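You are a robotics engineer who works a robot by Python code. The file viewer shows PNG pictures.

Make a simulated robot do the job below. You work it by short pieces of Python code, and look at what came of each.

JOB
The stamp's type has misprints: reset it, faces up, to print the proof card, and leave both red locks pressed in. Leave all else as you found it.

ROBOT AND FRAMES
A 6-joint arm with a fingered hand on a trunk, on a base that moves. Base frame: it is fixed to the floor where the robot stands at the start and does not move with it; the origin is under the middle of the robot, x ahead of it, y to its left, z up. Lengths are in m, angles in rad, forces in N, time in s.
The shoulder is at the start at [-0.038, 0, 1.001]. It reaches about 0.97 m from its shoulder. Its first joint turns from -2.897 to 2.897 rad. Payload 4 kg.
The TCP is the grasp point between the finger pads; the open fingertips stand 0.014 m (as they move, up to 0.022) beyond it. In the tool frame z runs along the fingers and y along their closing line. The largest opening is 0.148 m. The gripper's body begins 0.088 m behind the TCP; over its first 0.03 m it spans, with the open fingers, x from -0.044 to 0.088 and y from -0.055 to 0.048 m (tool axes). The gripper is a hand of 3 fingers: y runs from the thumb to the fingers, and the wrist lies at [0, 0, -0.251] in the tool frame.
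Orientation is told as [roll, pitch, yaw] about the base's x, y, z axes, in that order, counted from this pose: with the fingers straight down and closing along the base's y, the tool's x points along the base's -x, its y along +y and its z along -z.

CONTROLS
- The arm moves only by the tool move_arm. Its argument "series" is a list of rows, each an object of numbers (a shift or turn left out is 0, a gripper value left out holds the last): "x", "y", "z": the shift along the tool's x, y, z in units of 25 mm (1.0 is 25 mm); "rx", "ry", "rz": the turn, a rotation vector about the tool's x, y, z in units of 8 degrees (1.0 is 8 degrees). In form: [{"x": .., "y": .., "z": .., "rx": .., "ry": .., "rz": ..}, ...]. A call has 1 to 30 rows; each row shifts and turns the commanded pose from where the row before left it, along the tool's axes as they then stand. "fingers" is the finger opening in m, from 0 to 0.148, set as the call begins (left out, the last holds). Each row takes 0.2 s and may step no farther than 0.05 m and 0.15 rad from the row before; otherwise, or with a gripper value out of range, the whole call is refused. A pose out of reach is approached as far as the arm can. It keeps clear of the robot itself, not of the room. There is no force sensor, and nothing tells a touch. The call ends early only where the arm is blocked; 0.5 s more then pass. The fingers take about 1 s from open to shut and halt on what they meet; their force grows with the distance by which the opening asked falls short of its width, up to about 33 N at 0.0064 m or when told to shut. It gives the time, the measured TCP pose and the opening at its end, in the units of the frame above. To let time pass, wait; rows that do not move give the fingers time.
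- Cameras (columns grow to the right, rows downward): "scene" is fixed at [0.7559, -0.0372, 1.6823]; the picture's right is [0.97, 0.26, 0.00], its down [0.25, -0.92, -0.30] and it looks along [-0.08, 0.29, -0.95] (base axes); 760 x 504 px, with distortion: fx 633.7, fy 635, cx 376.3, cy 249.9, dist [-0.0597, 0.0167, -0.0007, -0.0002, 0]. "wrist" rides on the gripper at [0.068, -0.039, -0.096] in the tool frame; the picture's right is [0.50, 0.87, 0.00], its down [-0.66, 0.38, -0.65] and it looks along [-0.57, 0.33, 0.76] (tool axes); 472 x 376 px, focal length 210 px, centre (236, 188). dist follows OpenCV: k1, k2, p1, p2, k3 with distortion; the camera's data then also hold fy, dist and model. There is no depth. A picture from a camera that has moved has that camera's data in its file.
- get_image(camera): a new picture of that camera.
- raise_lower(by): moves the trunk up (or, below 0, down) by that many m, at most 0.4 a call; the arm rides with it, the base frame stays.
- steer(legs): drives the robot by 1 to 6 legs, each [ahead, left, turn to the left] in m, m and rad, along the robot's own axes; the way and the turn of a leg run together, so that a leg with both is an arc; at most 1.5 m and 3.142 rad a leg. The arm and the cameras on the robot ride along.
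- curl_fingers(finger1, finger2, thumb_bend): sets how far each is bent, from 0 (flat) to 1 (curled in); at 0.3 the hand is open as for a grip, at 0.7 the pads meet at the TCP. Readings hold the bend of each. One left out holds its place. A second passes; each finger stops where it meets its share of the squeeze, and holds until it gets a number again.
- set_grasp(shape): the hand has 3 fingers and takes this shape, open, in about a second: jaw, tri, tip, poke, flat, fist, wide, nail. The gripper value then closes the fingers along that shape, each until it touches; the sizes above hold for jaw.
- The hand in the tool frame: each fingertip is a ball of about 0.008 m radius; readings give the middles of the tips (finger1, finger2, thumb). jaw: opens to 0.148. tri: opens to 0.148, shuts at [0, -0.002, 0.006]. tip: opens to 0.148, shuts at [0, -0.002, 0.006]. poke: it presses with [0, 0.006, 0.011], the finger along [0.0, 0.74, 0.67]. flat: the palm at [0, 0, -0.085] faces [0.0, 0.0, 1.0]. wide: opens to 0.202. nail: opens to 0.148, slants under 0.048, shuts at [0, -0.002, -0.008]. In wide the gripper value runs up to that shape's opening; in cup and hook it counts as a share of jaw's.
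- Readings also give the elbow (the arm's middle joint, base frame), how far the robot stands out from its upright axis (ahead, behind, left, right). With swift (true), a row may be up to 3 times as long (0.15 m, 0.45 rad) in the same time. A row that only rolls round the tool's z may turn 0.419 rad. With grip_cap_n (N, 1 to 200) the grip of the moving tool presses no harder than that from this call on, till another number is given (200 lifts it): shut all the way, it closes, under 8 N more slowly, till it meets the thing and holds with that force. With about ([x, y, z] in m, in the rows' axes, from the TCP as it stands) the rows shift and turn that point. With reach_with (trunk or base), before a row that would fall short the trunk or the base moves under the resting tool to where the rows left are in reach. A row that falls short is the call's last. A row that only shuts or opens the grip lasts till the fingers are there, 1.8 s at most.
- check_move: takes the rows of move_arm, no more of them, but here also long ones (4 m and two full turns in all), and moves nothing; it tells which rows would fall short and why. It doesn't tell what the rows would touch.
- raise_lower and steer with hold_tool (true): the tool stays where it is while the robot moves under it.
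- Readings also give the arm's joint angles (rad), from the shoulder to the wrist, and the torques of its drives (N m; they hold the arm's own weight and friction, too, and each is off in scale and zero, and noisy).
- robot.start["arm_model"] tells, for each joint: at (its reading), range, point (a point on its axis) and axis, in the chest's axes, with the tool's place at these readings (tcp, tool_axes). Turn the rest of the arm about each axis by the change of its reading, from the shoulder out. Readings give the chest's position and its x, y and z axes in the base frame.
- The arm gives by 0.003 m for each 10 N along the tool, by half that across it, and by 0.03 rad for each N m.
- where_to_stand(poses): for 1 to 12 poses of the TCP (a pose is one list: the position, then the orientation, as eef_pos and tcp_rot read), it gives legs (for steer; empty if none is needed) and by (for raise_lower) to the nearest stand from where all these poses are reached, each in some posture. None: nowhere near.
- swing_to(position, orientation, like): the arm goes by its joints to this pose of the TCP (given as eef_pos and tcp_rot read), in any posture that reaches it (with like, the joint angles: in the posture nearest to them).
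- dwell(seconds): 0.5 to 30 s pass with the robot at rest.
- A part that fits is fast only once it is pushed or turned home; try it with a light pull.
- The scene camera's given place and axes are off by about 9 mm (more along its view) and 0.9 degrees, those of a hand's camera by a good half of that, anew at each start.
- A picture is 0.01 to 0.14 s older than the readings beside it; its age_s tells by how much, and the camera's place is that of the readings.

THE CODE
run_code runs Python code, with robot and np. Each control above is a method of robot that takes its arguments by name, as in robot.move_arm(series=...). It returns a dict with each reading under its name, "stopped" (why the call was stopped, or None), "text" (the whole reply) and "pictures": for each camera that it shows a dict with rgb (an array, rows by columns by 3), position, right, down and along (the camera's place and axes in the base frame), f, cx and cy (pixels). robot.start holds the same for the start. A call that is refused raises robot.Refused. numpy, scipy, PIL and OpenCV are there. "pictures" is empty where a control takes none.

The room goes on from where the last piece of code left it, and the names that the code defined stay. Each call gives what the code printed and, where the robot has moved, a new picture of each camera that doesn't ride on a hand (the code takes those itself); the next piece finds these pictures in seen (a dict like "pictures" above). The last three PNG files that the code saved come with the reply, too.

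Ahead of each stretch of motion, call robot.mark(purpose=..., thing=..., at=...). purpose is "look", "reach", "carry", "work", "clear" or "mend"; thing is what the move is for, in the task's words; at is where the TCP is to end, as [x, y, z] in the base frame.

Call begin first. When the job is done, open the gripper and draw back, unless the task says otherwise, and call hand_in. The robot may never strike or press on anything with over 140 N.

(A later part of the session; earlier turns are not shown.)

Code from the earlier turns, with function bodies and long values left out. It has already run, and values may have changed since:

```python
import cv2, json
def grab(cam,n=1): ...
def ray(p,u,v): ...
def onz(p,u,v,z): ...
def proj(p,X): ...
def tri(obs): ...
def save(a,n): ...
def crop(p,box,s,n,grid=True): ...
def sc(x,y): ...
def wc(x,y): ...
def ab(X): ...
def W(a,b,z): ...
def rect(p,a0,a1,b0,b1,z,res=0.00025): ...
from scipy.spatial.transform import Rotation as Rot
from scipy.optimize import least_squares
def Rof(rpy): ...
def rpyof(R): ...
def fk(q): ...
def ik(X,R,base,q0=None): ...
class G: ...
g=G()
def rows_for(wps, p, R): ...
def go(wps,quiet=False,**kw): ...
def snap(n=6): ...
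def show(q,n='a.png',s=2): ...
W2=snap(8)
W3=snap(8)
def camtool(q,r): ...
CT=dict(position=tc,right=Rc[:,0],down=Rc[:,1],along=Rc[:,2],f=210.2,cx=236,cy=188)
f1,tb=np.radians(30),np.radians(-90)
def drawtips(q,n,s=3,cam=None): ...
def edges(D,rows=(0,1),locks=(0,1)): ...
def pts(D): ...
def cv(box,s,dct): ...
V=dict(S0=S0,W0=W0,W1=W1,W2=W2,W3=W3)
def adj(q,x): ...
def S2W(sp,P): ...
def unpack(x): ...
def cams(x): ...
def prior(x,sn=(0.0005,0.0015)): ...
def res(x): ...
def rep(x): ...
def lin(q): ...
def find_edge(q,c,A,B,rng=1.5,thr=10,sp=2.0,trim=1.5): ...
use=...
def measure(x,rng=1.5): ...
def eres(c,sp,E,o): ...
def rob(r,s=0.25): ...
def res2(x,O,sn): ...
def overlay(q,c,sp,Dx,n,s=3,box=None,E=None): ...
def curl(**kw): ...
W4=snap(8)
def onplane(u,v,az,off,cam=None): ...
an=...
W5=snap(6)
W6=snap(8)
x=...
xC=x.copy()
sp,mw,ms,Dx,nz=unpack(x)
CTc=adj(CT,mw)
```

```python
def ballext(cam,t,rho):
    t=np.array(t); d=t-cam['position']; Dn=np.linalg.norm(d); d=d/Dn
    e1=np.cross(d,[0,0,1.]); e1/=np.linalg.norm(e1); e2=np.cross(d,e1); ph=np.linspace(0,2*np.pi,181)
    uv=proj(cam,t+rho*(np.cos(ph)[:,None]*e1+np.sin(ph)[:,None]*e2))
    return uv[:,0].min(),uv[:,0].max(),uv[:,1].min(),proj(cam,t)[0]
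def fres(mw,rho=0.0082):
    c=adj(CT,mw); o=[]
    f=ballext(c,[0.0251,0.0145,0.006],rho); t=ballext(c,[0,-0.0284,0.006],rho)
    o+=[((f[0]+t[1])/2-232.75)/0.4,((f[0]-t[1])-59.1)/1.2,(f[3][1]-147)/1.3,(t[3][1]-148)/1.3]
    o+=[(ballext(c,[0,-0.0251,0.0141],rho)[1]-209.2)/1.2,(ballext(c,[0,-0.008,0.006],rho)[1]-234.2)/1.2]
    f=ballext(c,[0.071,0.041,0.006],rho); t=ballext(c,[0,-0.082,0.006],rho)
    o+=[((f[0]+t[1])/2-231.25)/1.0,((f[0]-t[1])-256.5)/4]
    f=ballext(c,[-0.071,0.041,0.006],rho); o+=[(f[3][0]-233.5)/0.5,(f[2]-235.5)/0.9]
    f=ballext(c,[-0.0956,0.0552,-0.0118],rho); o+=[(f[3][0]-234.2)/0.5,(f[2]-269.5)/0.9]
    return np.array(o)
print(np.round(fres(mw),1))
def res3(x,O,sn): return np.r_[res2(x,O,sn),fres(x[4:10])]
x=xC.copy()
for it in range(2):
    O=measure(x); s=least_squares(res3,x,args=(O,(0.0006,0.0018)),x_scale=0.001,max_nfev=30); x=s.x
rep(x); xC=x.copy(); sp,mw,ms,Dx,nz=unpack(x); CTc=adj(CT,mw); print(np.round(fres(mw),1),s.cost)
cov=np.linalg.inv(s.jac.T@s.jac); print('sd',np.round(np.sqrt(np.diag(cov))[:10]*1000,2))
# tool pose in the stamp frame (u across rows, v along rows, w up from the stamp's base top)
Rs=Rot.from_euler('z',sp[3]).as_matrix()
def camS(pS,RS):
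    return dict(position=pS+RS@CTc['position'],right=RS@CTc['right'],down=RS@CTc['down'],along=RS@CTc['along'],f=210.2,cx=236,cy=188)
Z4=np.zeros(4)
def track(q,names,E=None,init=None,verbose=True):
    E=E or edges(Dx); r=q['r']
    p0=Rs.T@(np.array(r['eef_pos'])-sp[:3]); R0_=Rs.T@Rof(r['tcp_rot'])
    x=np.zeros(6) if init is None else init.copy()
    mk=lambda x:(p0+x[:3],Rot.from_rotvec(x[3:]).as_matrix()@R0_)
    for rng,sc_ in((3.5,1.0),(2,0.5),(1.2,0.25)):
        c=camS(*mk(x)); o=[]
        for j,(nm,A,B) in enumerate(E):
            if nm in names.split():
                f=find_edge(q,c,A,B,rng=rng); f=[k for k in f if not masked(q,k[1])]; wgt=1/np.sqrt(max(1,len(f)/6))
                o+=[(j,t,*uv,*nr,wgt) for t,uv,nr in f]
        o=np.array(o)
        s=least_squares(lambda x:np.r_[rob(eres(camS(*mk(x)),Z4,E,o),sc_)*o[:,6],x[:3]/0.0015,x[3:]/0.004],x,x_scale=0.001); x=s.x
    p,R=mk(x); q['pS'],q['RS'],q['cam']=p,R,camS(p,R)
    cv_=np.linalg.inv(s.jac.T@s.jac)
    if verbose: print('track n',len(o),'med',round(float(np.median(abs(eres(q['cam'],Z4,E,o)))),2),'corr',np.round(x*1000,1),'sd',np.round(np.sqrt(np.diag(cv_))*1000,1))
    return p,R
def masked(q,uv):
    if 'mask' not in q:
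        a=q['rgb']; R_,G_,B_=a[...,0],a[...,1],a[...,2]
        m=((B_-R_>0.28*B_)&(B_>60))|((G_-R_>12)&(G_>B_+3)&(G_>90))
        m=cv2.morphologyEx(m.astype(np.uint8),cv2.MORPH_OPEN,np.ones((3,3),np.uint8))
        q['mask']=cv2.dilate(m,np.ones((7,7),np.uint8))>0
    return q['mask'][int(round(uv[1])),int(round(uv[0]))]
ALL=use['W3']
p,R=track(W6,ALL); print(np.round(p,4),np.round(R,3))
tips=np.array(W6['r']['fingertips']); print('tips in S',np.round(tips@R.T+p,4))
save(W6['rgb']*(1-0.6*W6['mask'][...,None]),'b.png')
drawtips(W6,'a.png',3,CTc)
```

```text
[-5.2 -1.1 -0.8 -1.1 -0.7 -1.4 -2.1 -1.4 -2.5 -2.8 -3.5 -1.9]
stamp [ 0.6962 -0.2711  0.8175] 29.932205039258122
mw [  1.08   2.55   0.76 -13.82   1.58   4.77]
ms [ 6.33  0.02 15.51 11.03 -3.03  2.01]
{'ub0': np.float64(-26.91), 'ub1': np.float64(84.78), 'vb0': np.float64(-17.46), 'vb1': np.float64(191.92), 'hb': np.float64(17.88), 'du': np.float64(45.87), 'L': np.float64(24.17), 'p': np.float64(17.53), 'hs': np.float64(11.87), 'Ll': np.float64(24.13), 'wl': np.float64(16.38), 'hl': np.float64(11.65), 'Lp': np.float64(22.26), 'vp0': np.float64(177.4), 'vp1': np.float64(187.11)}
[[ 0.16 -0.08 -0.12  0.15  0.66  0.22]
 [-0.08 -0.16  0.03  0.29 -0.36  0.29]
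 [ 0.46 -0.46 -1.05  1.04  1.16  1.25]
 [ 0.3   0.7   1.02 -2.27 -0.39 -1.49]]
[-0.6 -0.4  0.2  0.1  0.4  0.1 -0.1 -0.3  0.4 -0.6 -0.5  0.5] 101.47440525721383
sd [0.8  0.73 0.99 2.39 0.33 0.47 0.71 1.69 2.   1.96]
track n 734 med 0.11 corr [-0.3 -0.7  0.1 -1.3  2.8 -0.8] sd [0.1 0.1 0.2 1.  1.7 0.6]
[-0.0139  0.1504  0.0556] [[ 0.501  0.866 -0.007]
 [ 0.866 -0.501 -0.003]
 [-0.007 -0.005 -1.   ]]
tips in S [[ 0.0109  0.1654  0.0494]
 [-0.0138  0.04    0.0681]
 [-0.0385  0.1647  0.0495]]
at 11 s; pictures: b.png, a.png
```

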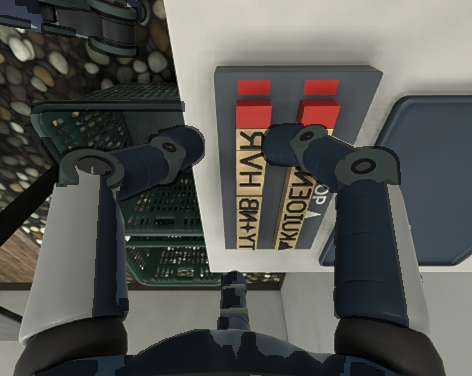

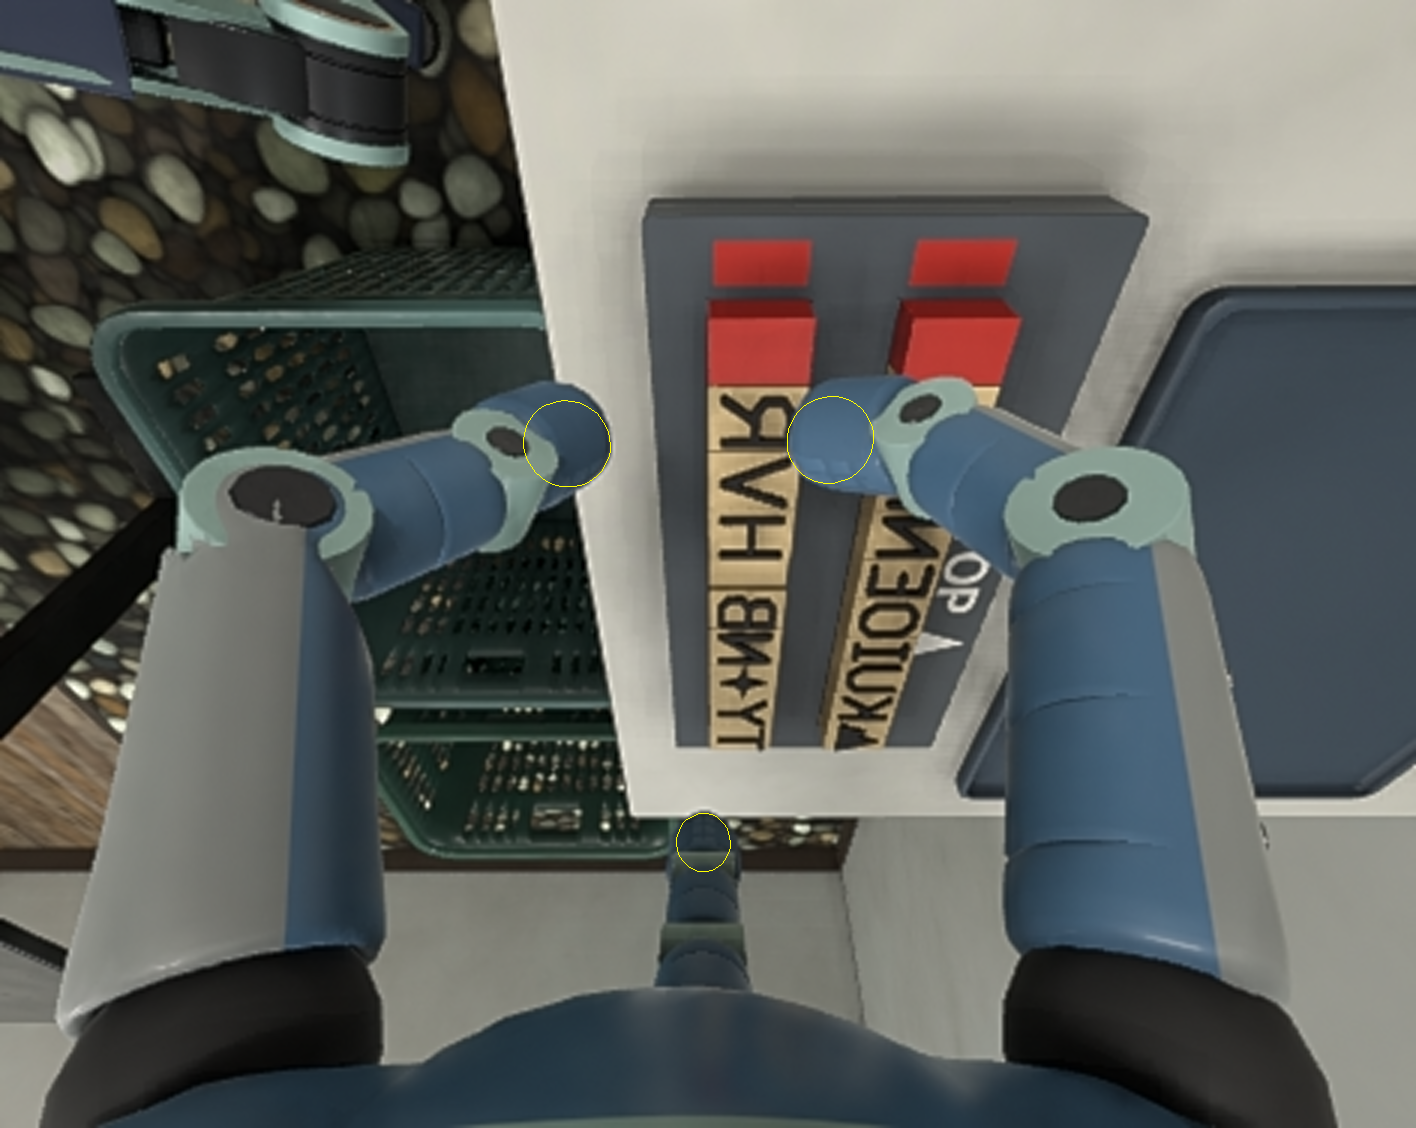

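```python
PT=np.array([0.0101,-0.0059,0.006])
RN=np.array([[0.5,np.sqrt(3)/2,0],[np.sqrt(3)/2,-0.5,0],[0,0,-1.]])
def Rtilt(deg=0,pitch=0,yaw=0): return Rot.from_rotvec(np.radians([pitch,-deg,yaw])).as_matrix()@RN
g.bp=np.zeros(3); g.bR=np.eye(3); g.hist=[]
def cmdS(): return Rs.T@(g.p-sp[:3]),Rs.T@g.R
def setbias(q,kp=1.0,kr=1.0):
    pc,Rc_=cmdS(); e=(q['pS']+q['RS']@PT)-(pc+Rc_@PT); er=Rot.from_matrix(q['RS']@Rc_.T).as_rotvec()
    g.hist.append((pc+Rc_@PT,e,er))
    g.bp=g.bp+kp*(e-g.bp); b=Rot.from_matrix(g.bR).as_rotvec(); g.bR=Rot.from_rotvec(b+kr*(er-b)).as_matrix()
def wpS(P,R=None,step=0.03):
    R=RN if R is None else R
    Rc_=g.bR.T@R; p=np.array(P)-g.bp-Rc_@PT
    return (Rs@p+sp[:3],Rs@Rc_,step)
def goS(*wps,**kw): return go([wpS(*w) for w in wps],quiet=True,**kw)
def look(names,n=5,E=None,**kw):
    q=snap(n); track(q,names,E=E,**kw); P=q['pS']+q['RS']@PT; pc,Rc_=cmdS()
    tips=np.array(q['r']['fingertips'])@q['RS'].T+q['pS']; q['P']=P; q['tips']=tips
    print('t',q['r']['time_s'],'pinch',np.round(P*1000,1),'rot',np.round(np.degrees(Rot.from_matrix(q['RS']@RN.T).as_rotvec()),2),'meas-cmd',np.round((P-pc-Rc_@PT)*1000,1),'f1',np.round(tips[0]*1000,1),'th',np.round(tips[2]*1000,1),'tq',q['r']['joint torques'])
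    return q
def PW(P,R=None):
    R=RN if R is None else R
    return [round(float(v),4) for v in Rs@(np.array(P)-R@PT)+sp[:3]]
setbias(W6,0.5,0.7)
U=[0,0.0459]; VL=0.166
robot.mark(purpose='reach',thing='red lock of the upper row',at=PW([U[1],VL,0.0092]))
r=curl(finger1=0.606,thumb_bend=0.604)
goS(([U[1]-0.008,VL,0.040],None,0.025),([U[1],VL,0.033],None,0.012),([U[1],VL,0.024],None,0.01))
q=look(ALL); q1=q
overlay(q,q['cam'],Z4,Dx,'a.png',4,(60,40,360,280))
```

```text
t 11.9 bend [0.6, 0.04, 0.6] tips [[0.0231, 0.0128, 0.0062], [-0.0956, 0.0553, -0.0121], [-0.0007, -0.0259, 0.0065]] abz [ 0.6827 -0.1201  0.873 ] None
track n 774 med 0.14 corr [ 0.   1.7 -0.6  0.4 -0.6  1.7] sd [0.1 0.  0.1 1.  1.6 0.5]
t 13.4 pinch [ 46.  166.4  24.3] rot [ 0.32 -0.21  0.04] meas-cmd [-0.2  1.   0.8] f1 [ 68.7 168.3  24.2] th [ 23.3 167.   23.7] tq [2.1, -12.13, 0.42, -5.64, 0.09, -0.29, 0.14]
at 13 s; pictures: scene, a.png
```

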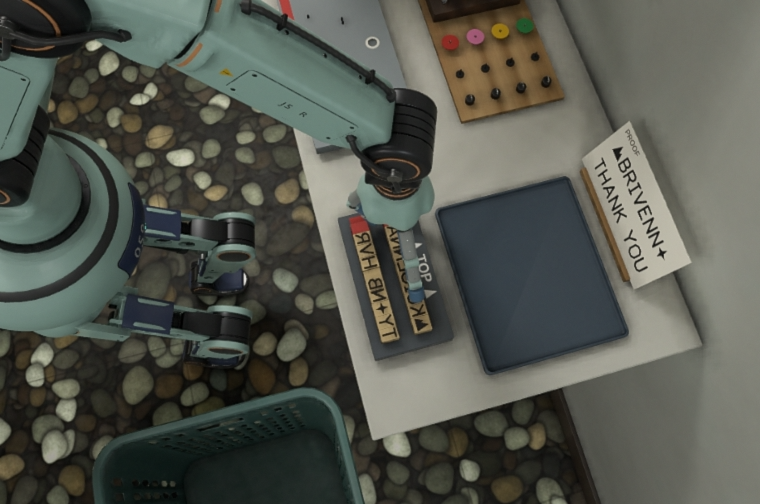

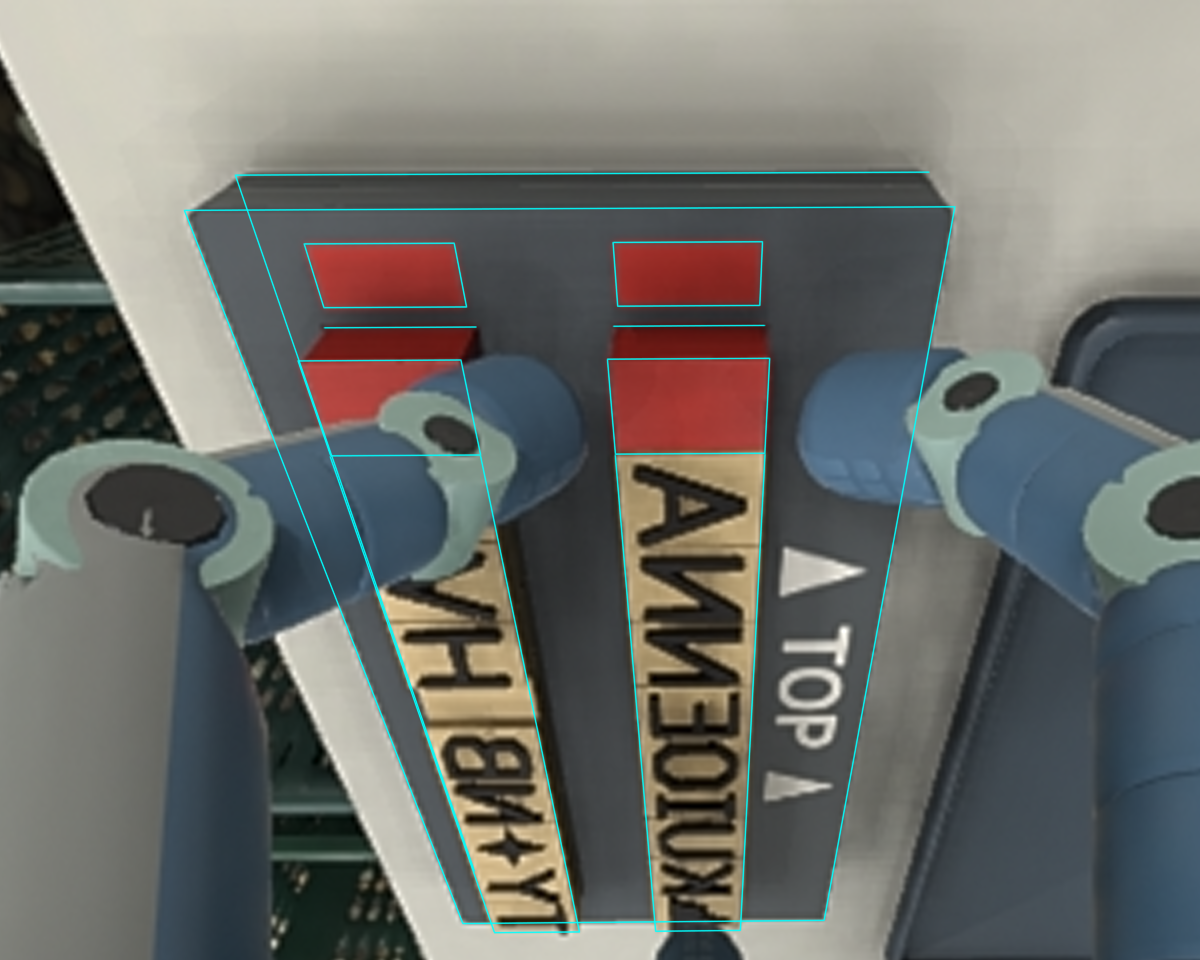

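```python
setbias(q)
goS(([U[1]+0.0004,VL+0.0005,0.0095],None,0.006),grip_cap_n=14)
q=look(ALL); q2=q
crop(q,(110,80,360,230),5,'a.png')
```

```text
track n 803 med 0.17 corr [ 0.3 -0.  -0.2  1.  -3.2  0.1] sd [0.  0.  0.1 0.8 1.3 0.5]
t 14.3 pinch [ 46.  165.4   9.6] rot [-0.12 -0.14  0.  ] meas-cmd [-0.5 -0.   0.9] f1 [ 68.7 167.3   9.4] th [ 23.3 166.1   9. ] tq [2.04, -12.37, 0.25, -5.46, 0.05, -0.24, 0.11]
at 14 s; pictures: scene, a.png
```

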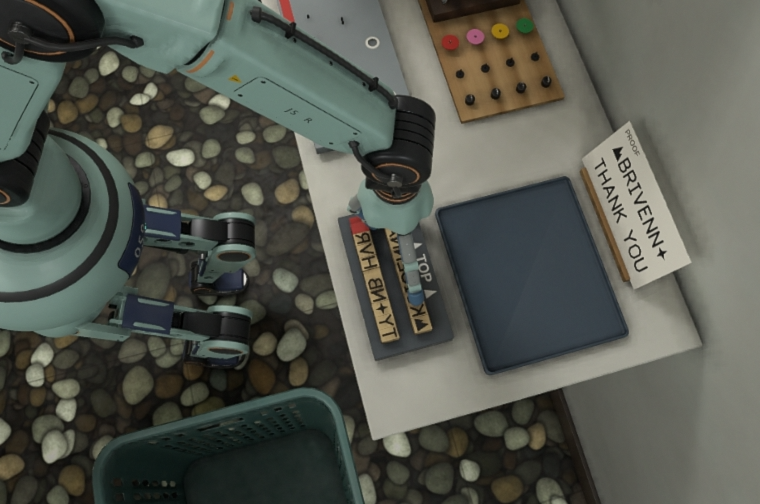

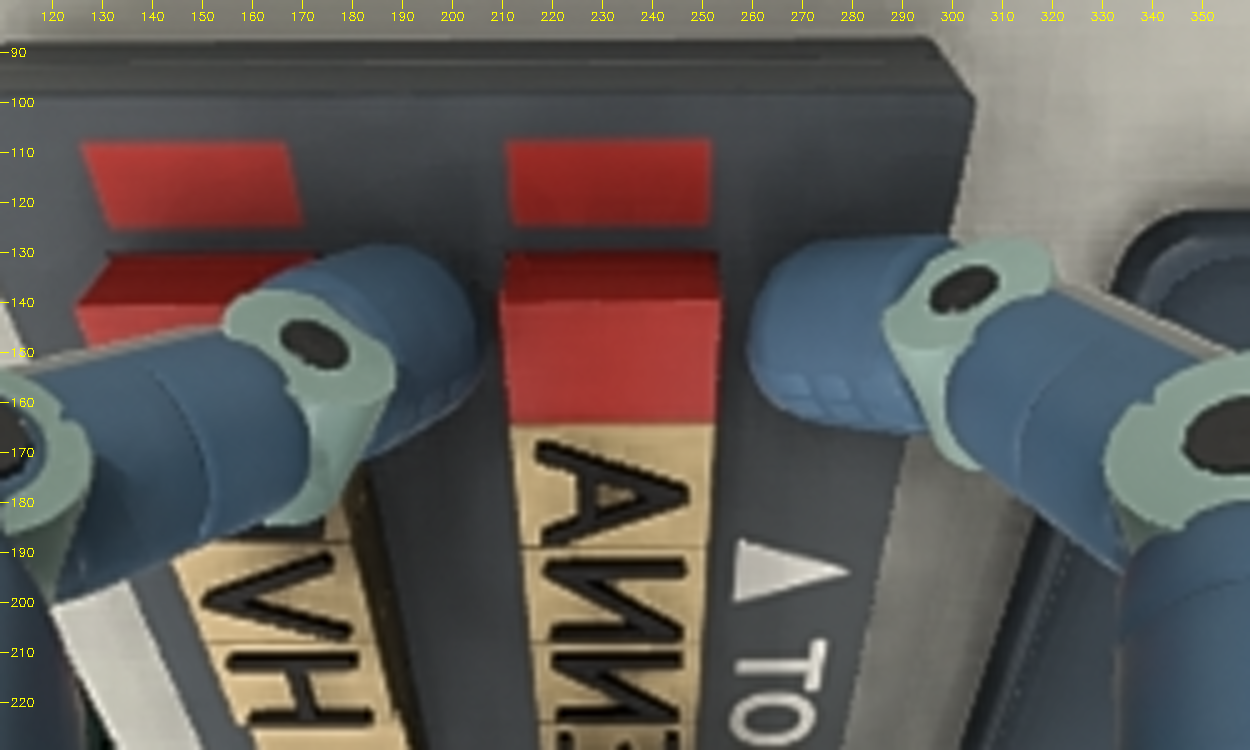

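```python
robot.mark(purpose='work',thing='red lock of the upper row',at=PW([U[1],VL,0.04]))
r=curl(finger1=0.68,thumb_bend=0.68)
q=look(ALL); q3=q
crop(q,(110,80,360,230),5,'a.png')
```

```text
t 15.6 bend [0.61, 0.04, 0.67] tips [[0.0196, 0.0128, 0.009], [-0.0956, 0.0553, -0.0121], [0.0001, -0.0159, 0.0079]] abz [ 0.7399 -0.117   0.8362] None
track n 722 med 0.15 corr [ 0.3  0.9  0.   1.  -0.9  0.7] sd [0.  0.  0.1 0.8 1.5 0.5]
t 15.6 pinch [ 43.8 166.7  12.7] rot [0.04 0.03 0.15] meas-cmd [-2.7  1.3  4. ] f1 [ 64.7 165.7   9.7] th [ 30.1 163.   10.8] tq [2.63, -10.07, 0.31, -6.04, -0.12, -2.24, 0.16]
at 16 s; pictures: scene, a.png
```

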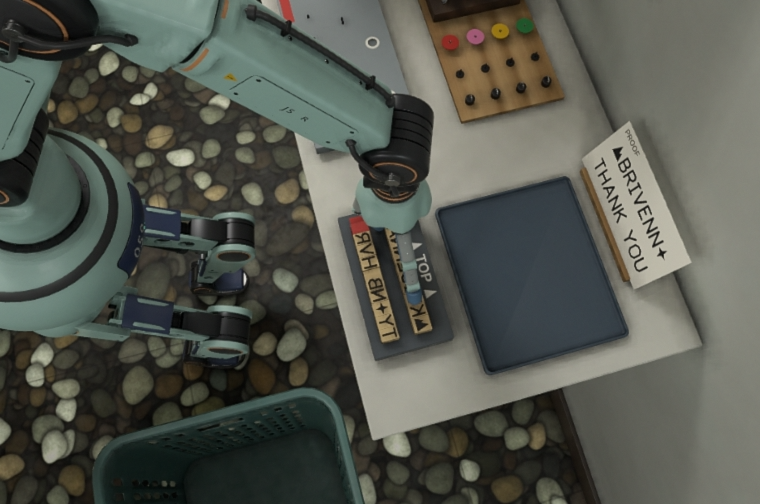

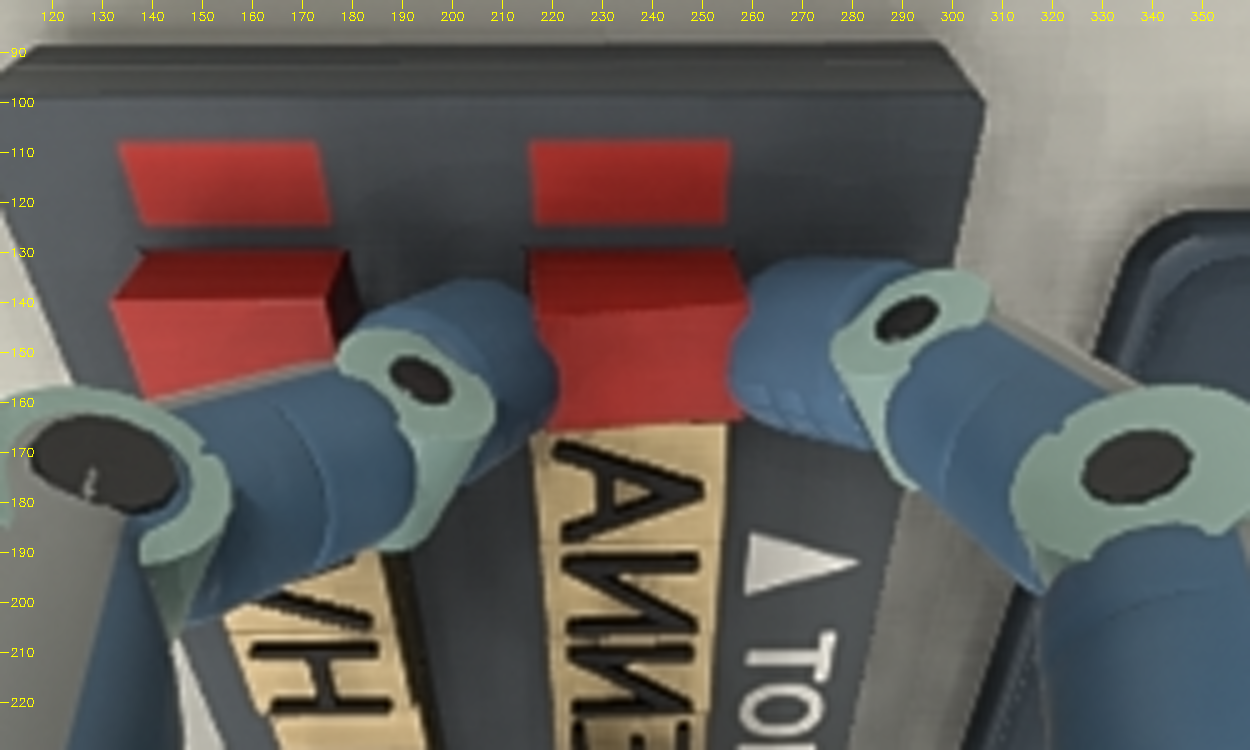

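```python
r=curl(finger1=0.635,thumb_bend=0.635)
q=look(ALL); q4=q
crop(q,(110,80,360,230),5,'a.png')
```

```text
t 17.0 bend [0.63, 0.04, 0.64] tips [[0.0192, 0.0087, 0.0062], [-0.0956, 0.0553, -0.0121], [0.0, -0.0234, 0.0087]] abz [ 0.742  -0.1173  0.8342] None
track n 745 med 0.16 corr [-0.5  0.4  0.9 -0.9  1.3  2.2] sd [0.  0.  0.1 0.9 1.6 0.5]
t 17.0 pinch [ 45.  166.   11.5] rot [-0.04  0.2   0.01] meas-cmd [-1.5  0.5  2.8] f1 [ 62.2 166.6  11.3] th [ 24.7 166.    8.9] tq [2.04, -9.97, 0.09, -5.29, -0.08, -0.9, 0.14]
at 17 s; pictures: scene, a.png
```

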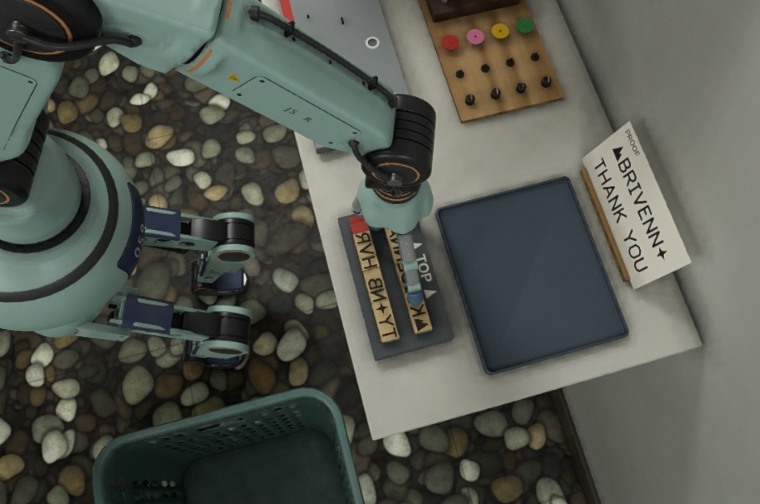

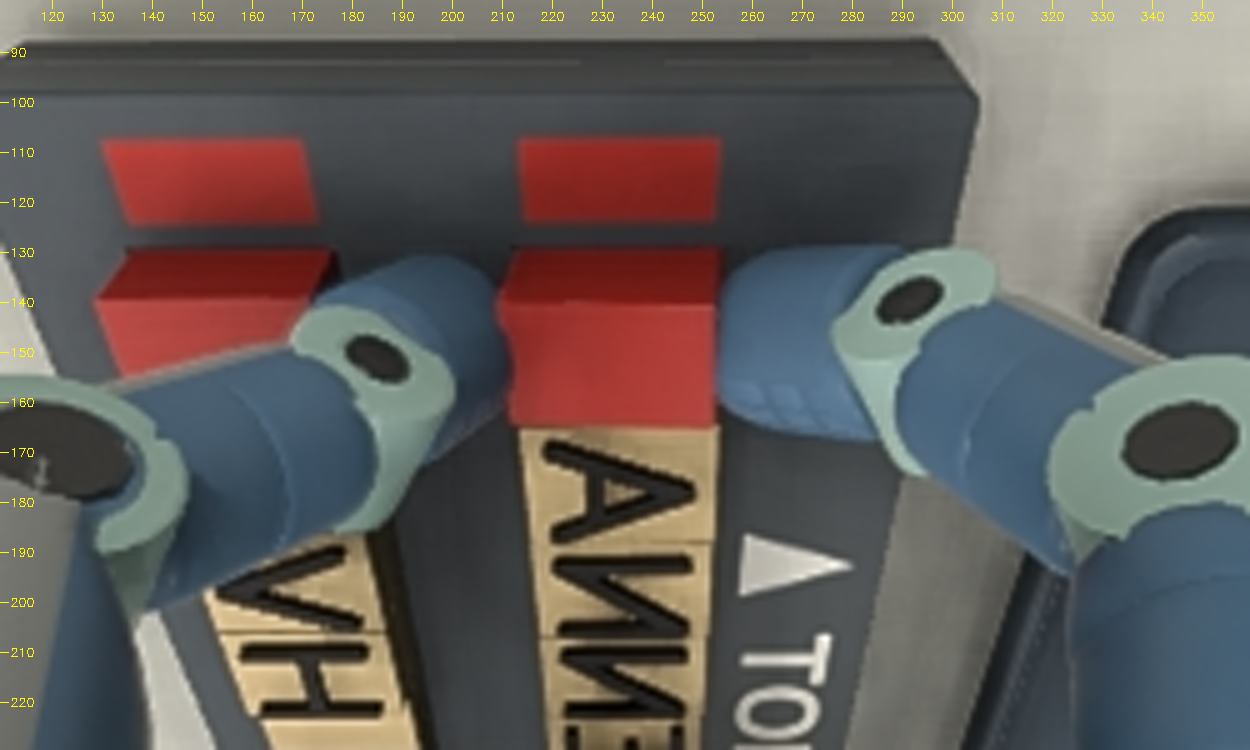

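```python
goS(([U[1]+0.0004,VL+0.0005,0.0195],None,0.0034),([U[1]+0.0004,VL+0.0005,0.036],None,0.006))
print(g.r['fingertips'],g.r['bend'])
BASE='bu0 bu1 bv0 bv1 Bv1 r0-1 r01 r1-1 r11 p0a p0b p1a p1b p0-1 p01 p1-1 p11'
q=look(BASE); q5=q
crop(q,(110,60,360,230),5,'a.png')
```

```text
[[0.0235, 0.0068, 0.0031], [-0.0956, 0.0553, -0.0121], [-0.0003, -0.022, 0.0056]] [0.62, 0.04, 0.62]
track n 601 med 0.13 corr [-0.1 -0.5  0.4 -0.   1.6  2.5] sd [0.1 0.1 0.1 1.1 2.  0.6]
t 18.9 pinch [ 46.2 165.3  35.7] rot [-0.24 -0.1   0.03] meas-cmd [-0.3 -0.1  0.5] f1 [ 63.9 170.6  38.6] th [ 27.1 164.4  36. ] tq [1.68, -11.72, 0.14, -5.92, -0.02, -0.16, 0.14]
at 19 s; pictures: scene, a.png
```

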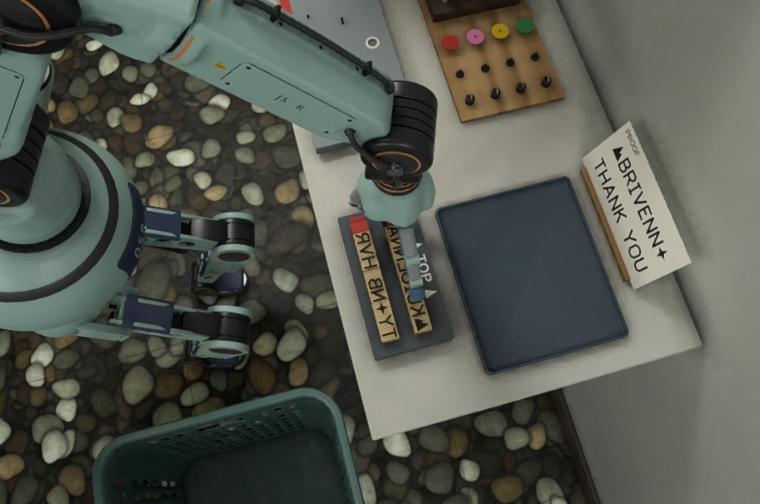

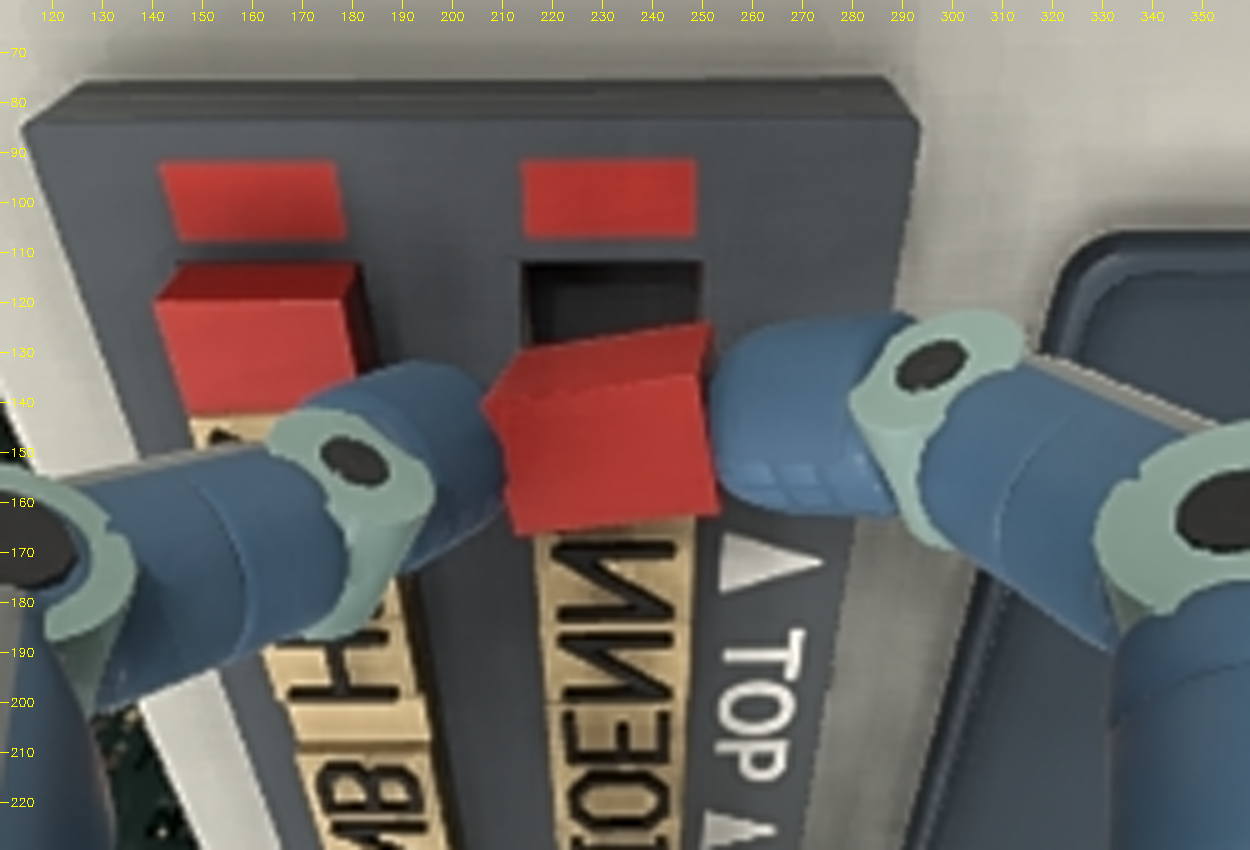

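```python
def blockpts(L,w,h):
    return dict(tn0=(-L/2,w/2,0),tn1=(L/2,w/2,0),tf1=(L/2,-w/2,0),tf0=(-L/2,-w/2,0),bn0=(-L/2,w/2,-h),bn1=(L/2,w/2,-h),bf1=(L/2,-w/2,-h),bf0=(-L/2,-w/2,-h))
m=cv((110,60),5,dict(tn0=(483,405),tn1=(695,375),tf1=(718,511),tf0=(514,535),bn0=(521,350),bn1=(712,323)))
def f(x):
    P=blockpts(0.024,x[6],x[7]); X=Rot.from_rotvec(x[3:6]).apply([P[k] for k in m])+x[:3]
    return np.r_[(proj(q5['cam'],X)-np.array(list(m.values()))).ravel()/0.3,(x[6]-0.0163)/0.0003,(x[7]-0.024)/0.004]
s=least_squares(f,np.r_[0.046,0.166,0.039,0,0,0,0.016,0.024],x_scale=0.001); print(np.round(s.x[:3]*1000,1),np.round(np.degrees(s.x[3:6]),1),s.x[6:],np.round(s.fun,1)); print(np.sqrt(np.diag(np.linalg.inv(s.jac.T@s.jac))))
c=q5['cam']
for n,(u,v) in dict(c0=(213.7,111.6),c1=(249.9,111.2),c2=(215,128)).items(): print(n,np.round(onz(c,u,v,0)*1000,1))
a=dict(q5); a['rgb']=255*(q5['rgb']/255)**0.5; crop(a,(195,95,270,175),12,'a.png')
# tray from scene and wrist
C=cams(xC)
def toS(X): return Rs.T@(X-sp[:3])
for n,(u,v) in dict(t1=(435.5,208),t2=(570,176.5),t3=(629.5,335),t4=(487,375.5)).items(): print(n,np.round(toS(onz(C['S0'],u,v,0.808)),4))
crop(W2,(200,140,380,290),6,'b.png'); crop(W4,(310,80,472,280),6,'c.png')
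```

```text
[ 45.  167.3  38.5] [-10.1  -7.4  11. ] [0.01597641 0.01985344] [-1.2 -0.4  0.8 -0.1 -0.3  0.9  1.1 -0.5  0.6  0.3 -1.  -0.3 -1.1 -1. ]
[0.00008586 0.00038553 0.00061872 0.01596627 0.01303238 0.00765347 0.00017116 0.00108267]
c0 [ 33.8 174.4   0. ]
c1 [ 58.1 174.5  -0. ]
c2 [ 33.9 162.6   0. ]
t1 [ 0.1159  0.1729 -0.0095]
t2 [ 0.3242  0.1694 -0.0095]
t3 [ 0.3215 -0.076  -0.0095]
t4 [ 0.1142 -0.0764 -0.0095]
at 19 s; pictures: a.png, b.png, c.png
```

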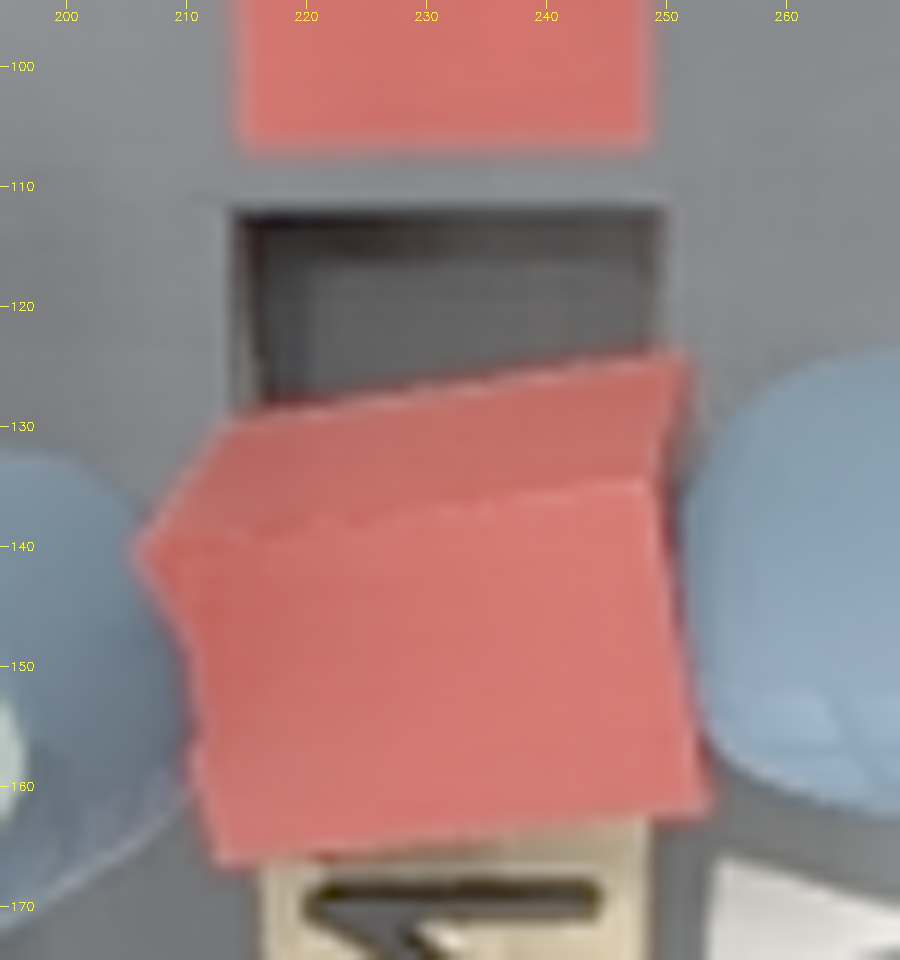

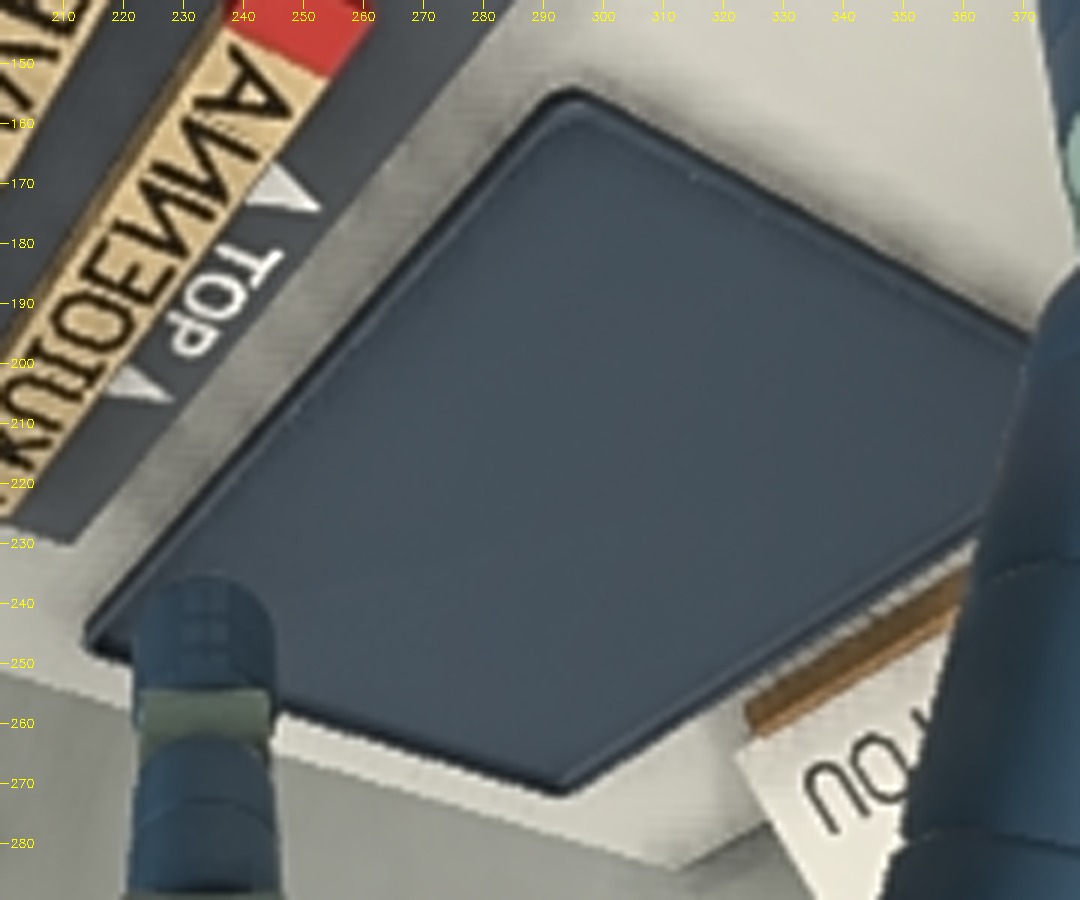

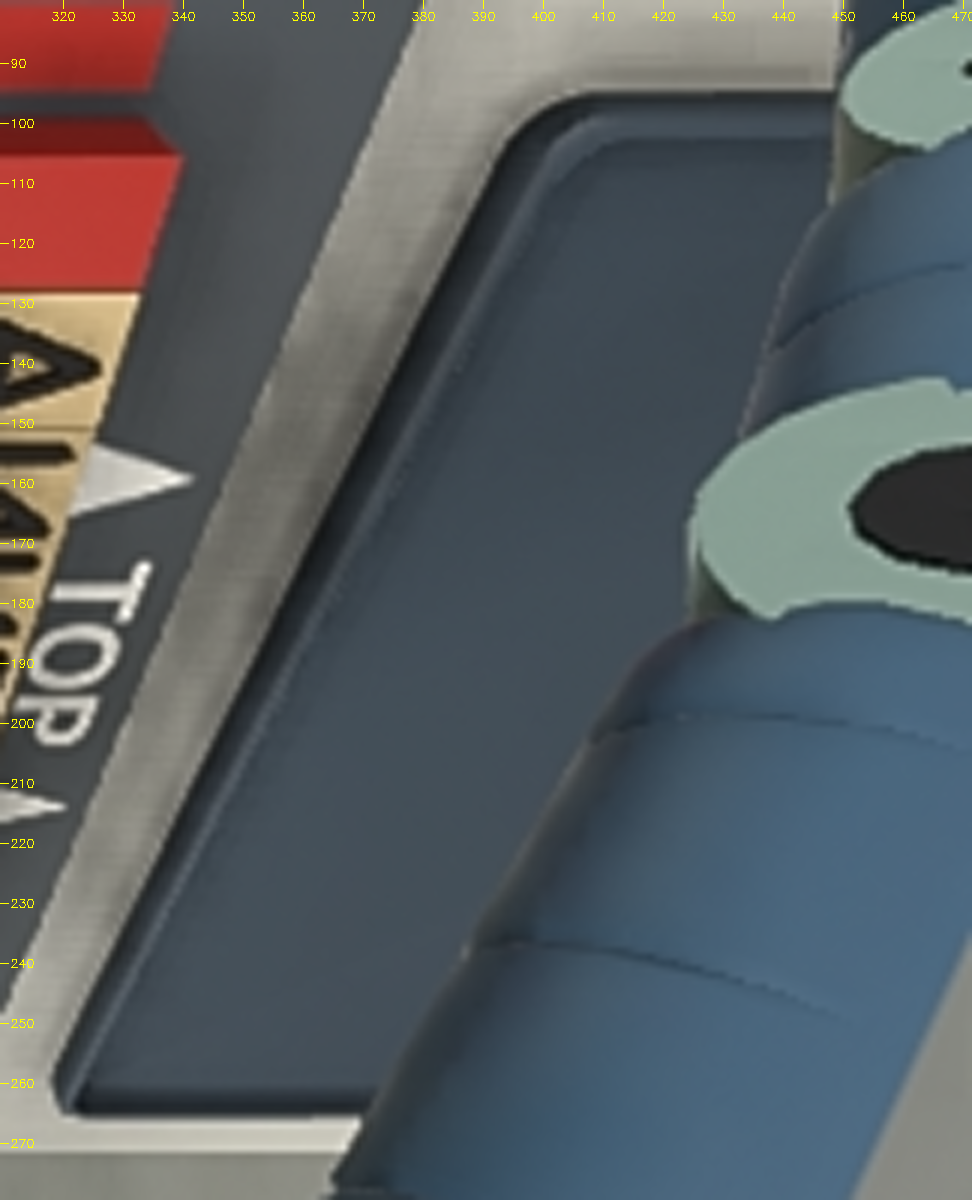

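```python
def inhand(q,Pb,Rb): return q['RS'].T@(Pb-q['pS']), q['RS'].T@Rb
def hand_for(ih,Pb,R):  # pinch-point target so that block top centre is at Pb, with hand orientation R
    return np.array(Pb)-R@ih[0]+R@PT
Pb=s.x[:3].copy(); Rb=Rot.from_rotvec(s.x[3:6]).as_matrix(); ih=inhand(q5,Pb,Rb)
Rh=Rot.from_rotvec(np.radians([2,6,-11])).as_matrix()@RN
print(np.degrees(Rot.from_matrix(Rh@ih[1]).as_rotvec()))
T=hand_for(ih,[0.15,0.143,-0.015+0.0225],Rh); print(T)
setbias(q5,0.5,0.5)
robot.mark(purpose='carry',thing='red lock of the upper row',at=PW(T,Rh))
goS(([0.10,0.155,0.038],Rot.from_rotvec(np.radians([1,3,-6])).as_matrix()@RN,0.028),(T+[-0.01,0.002,0.022],Rh,0.025),(T+[0,0,0.010],Rh,0.016),(T,Rh,0.005))
print(g.r['fingertips'],g.r['bend'],g.r['joint torques'])
q=look('bu0 bu1 bv0 bv1 Bv1 r1-1 r11 r01 p0a p0b p1a p1b p0-1 p01 p1-1 p11'); q6=q
overlay(q,q['cam'],Z4,Dx,'b.png',2)
crop(q,(150,80,320,210),7,'a.png')
```

```text
[-7.92456584 -0.58174207  0.38969736]
[0.15053962 0.14094829 0.00453139]
[[0.0235, 0.0068, 0.0031], [-0.0956, 0.0553, -0.0121], [-0.0003, -0.022, 0.0056]] [0.62, 0.04, 0.62] [2.21, -15.63, 0.5, -6.23, 0.03, 0.06, 0.12]
track n 389 med 0.11 corr [-1.4  0.1 -0.3 -2.3  0.2  4.6] sd [0.2 0.1 0.3 1.1 1.6 1.3]
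t 20.7 pinch [149.3 142.    3.3] rot [  1.69   6.15 -10.56] meas-cmd [-1.5  1.5 -0.6] f1 [167.8 143.8   4.4] th [130.4 144.5   5.8] tq [2.21, -15.63, 0.5, -6.23, 0.03, 0.06, 0.12]
at 21 s; pictures: scene, b.png, a.png
```

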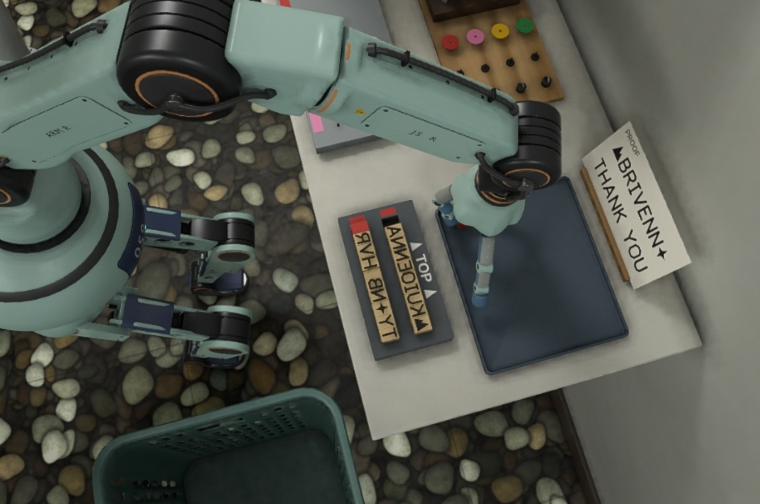

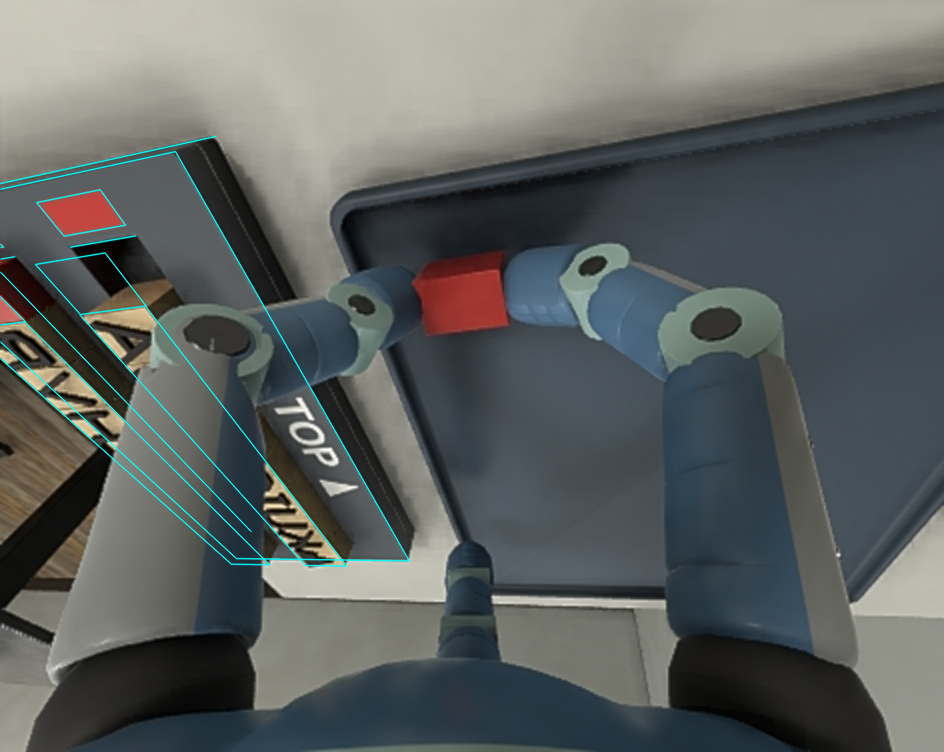

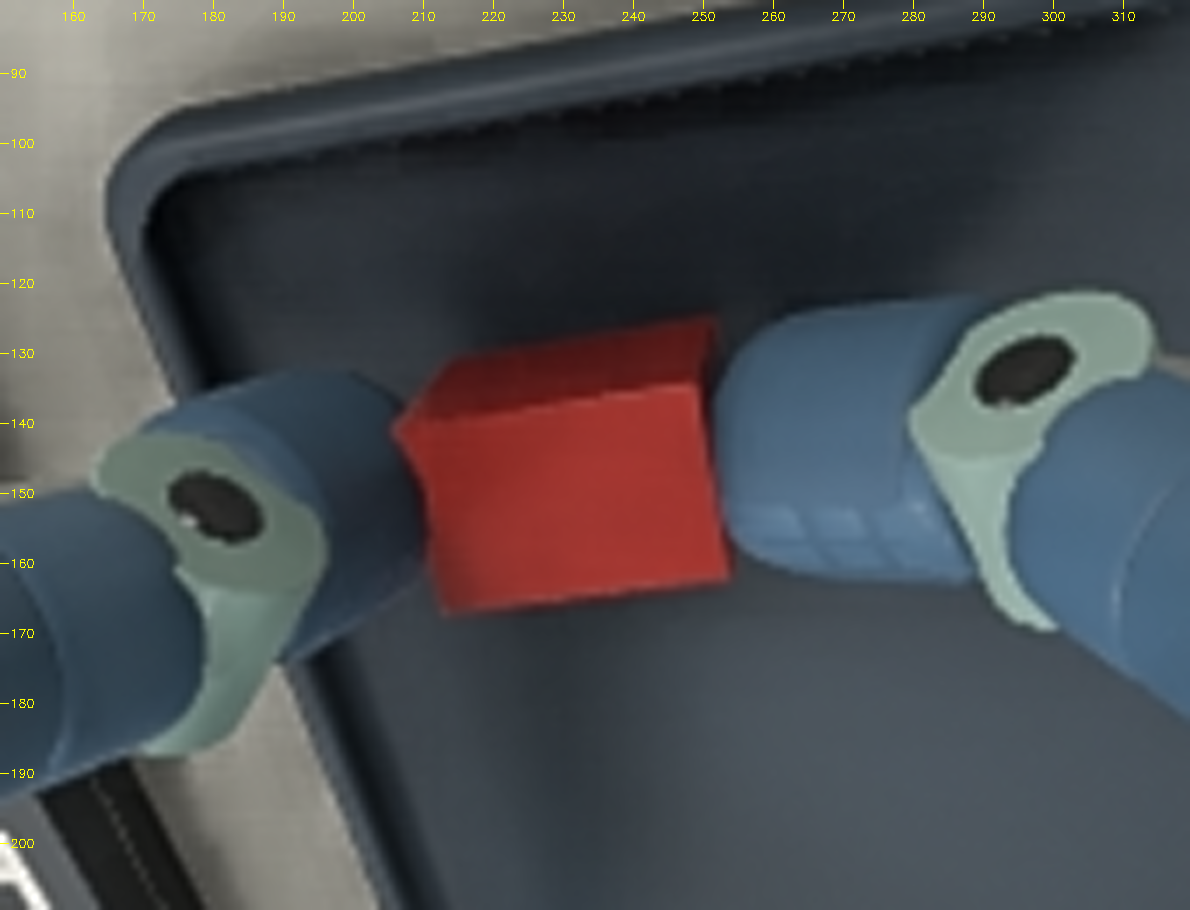

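```python
q6=look('bu0 bu1 bv0 bv1 Bv1 r1-1 r11 r01 p0a p0b p1a p1b p0-1 p01 p1-1 p11',n=16)
a=dict(q6); a['rgb']=255*(q6['rgb']/255)**0.5; crop(a,(0,60,130,190),9,'a.png')
S6=grab('scene',16); a=dict(S6); a['rgb']=255*(S6['rgb']/255)**0.6; crop(a,(345,195,415,255),14,'b.png')
```

```text
track n 386 med 0.11 corr [-1.4  0.1 -0.3 -2.4  0.1  4.7] sd [0.2 0.1 0.3 1.1 1.6 1.3]
t 20.7 pinch [149.3 142.    3.3] rot [  1.69   6.15 -10.55] meas-cmd [-1.5  1.5 -0.6] f1 [167.8 143.8   4.4] th [130.4 144.5   5.8] tq [2.21, -15.63, 0.5, -6.23, 0.03, 0.06, 0.12]
at 21 s; pictures: a.png, b.png
```

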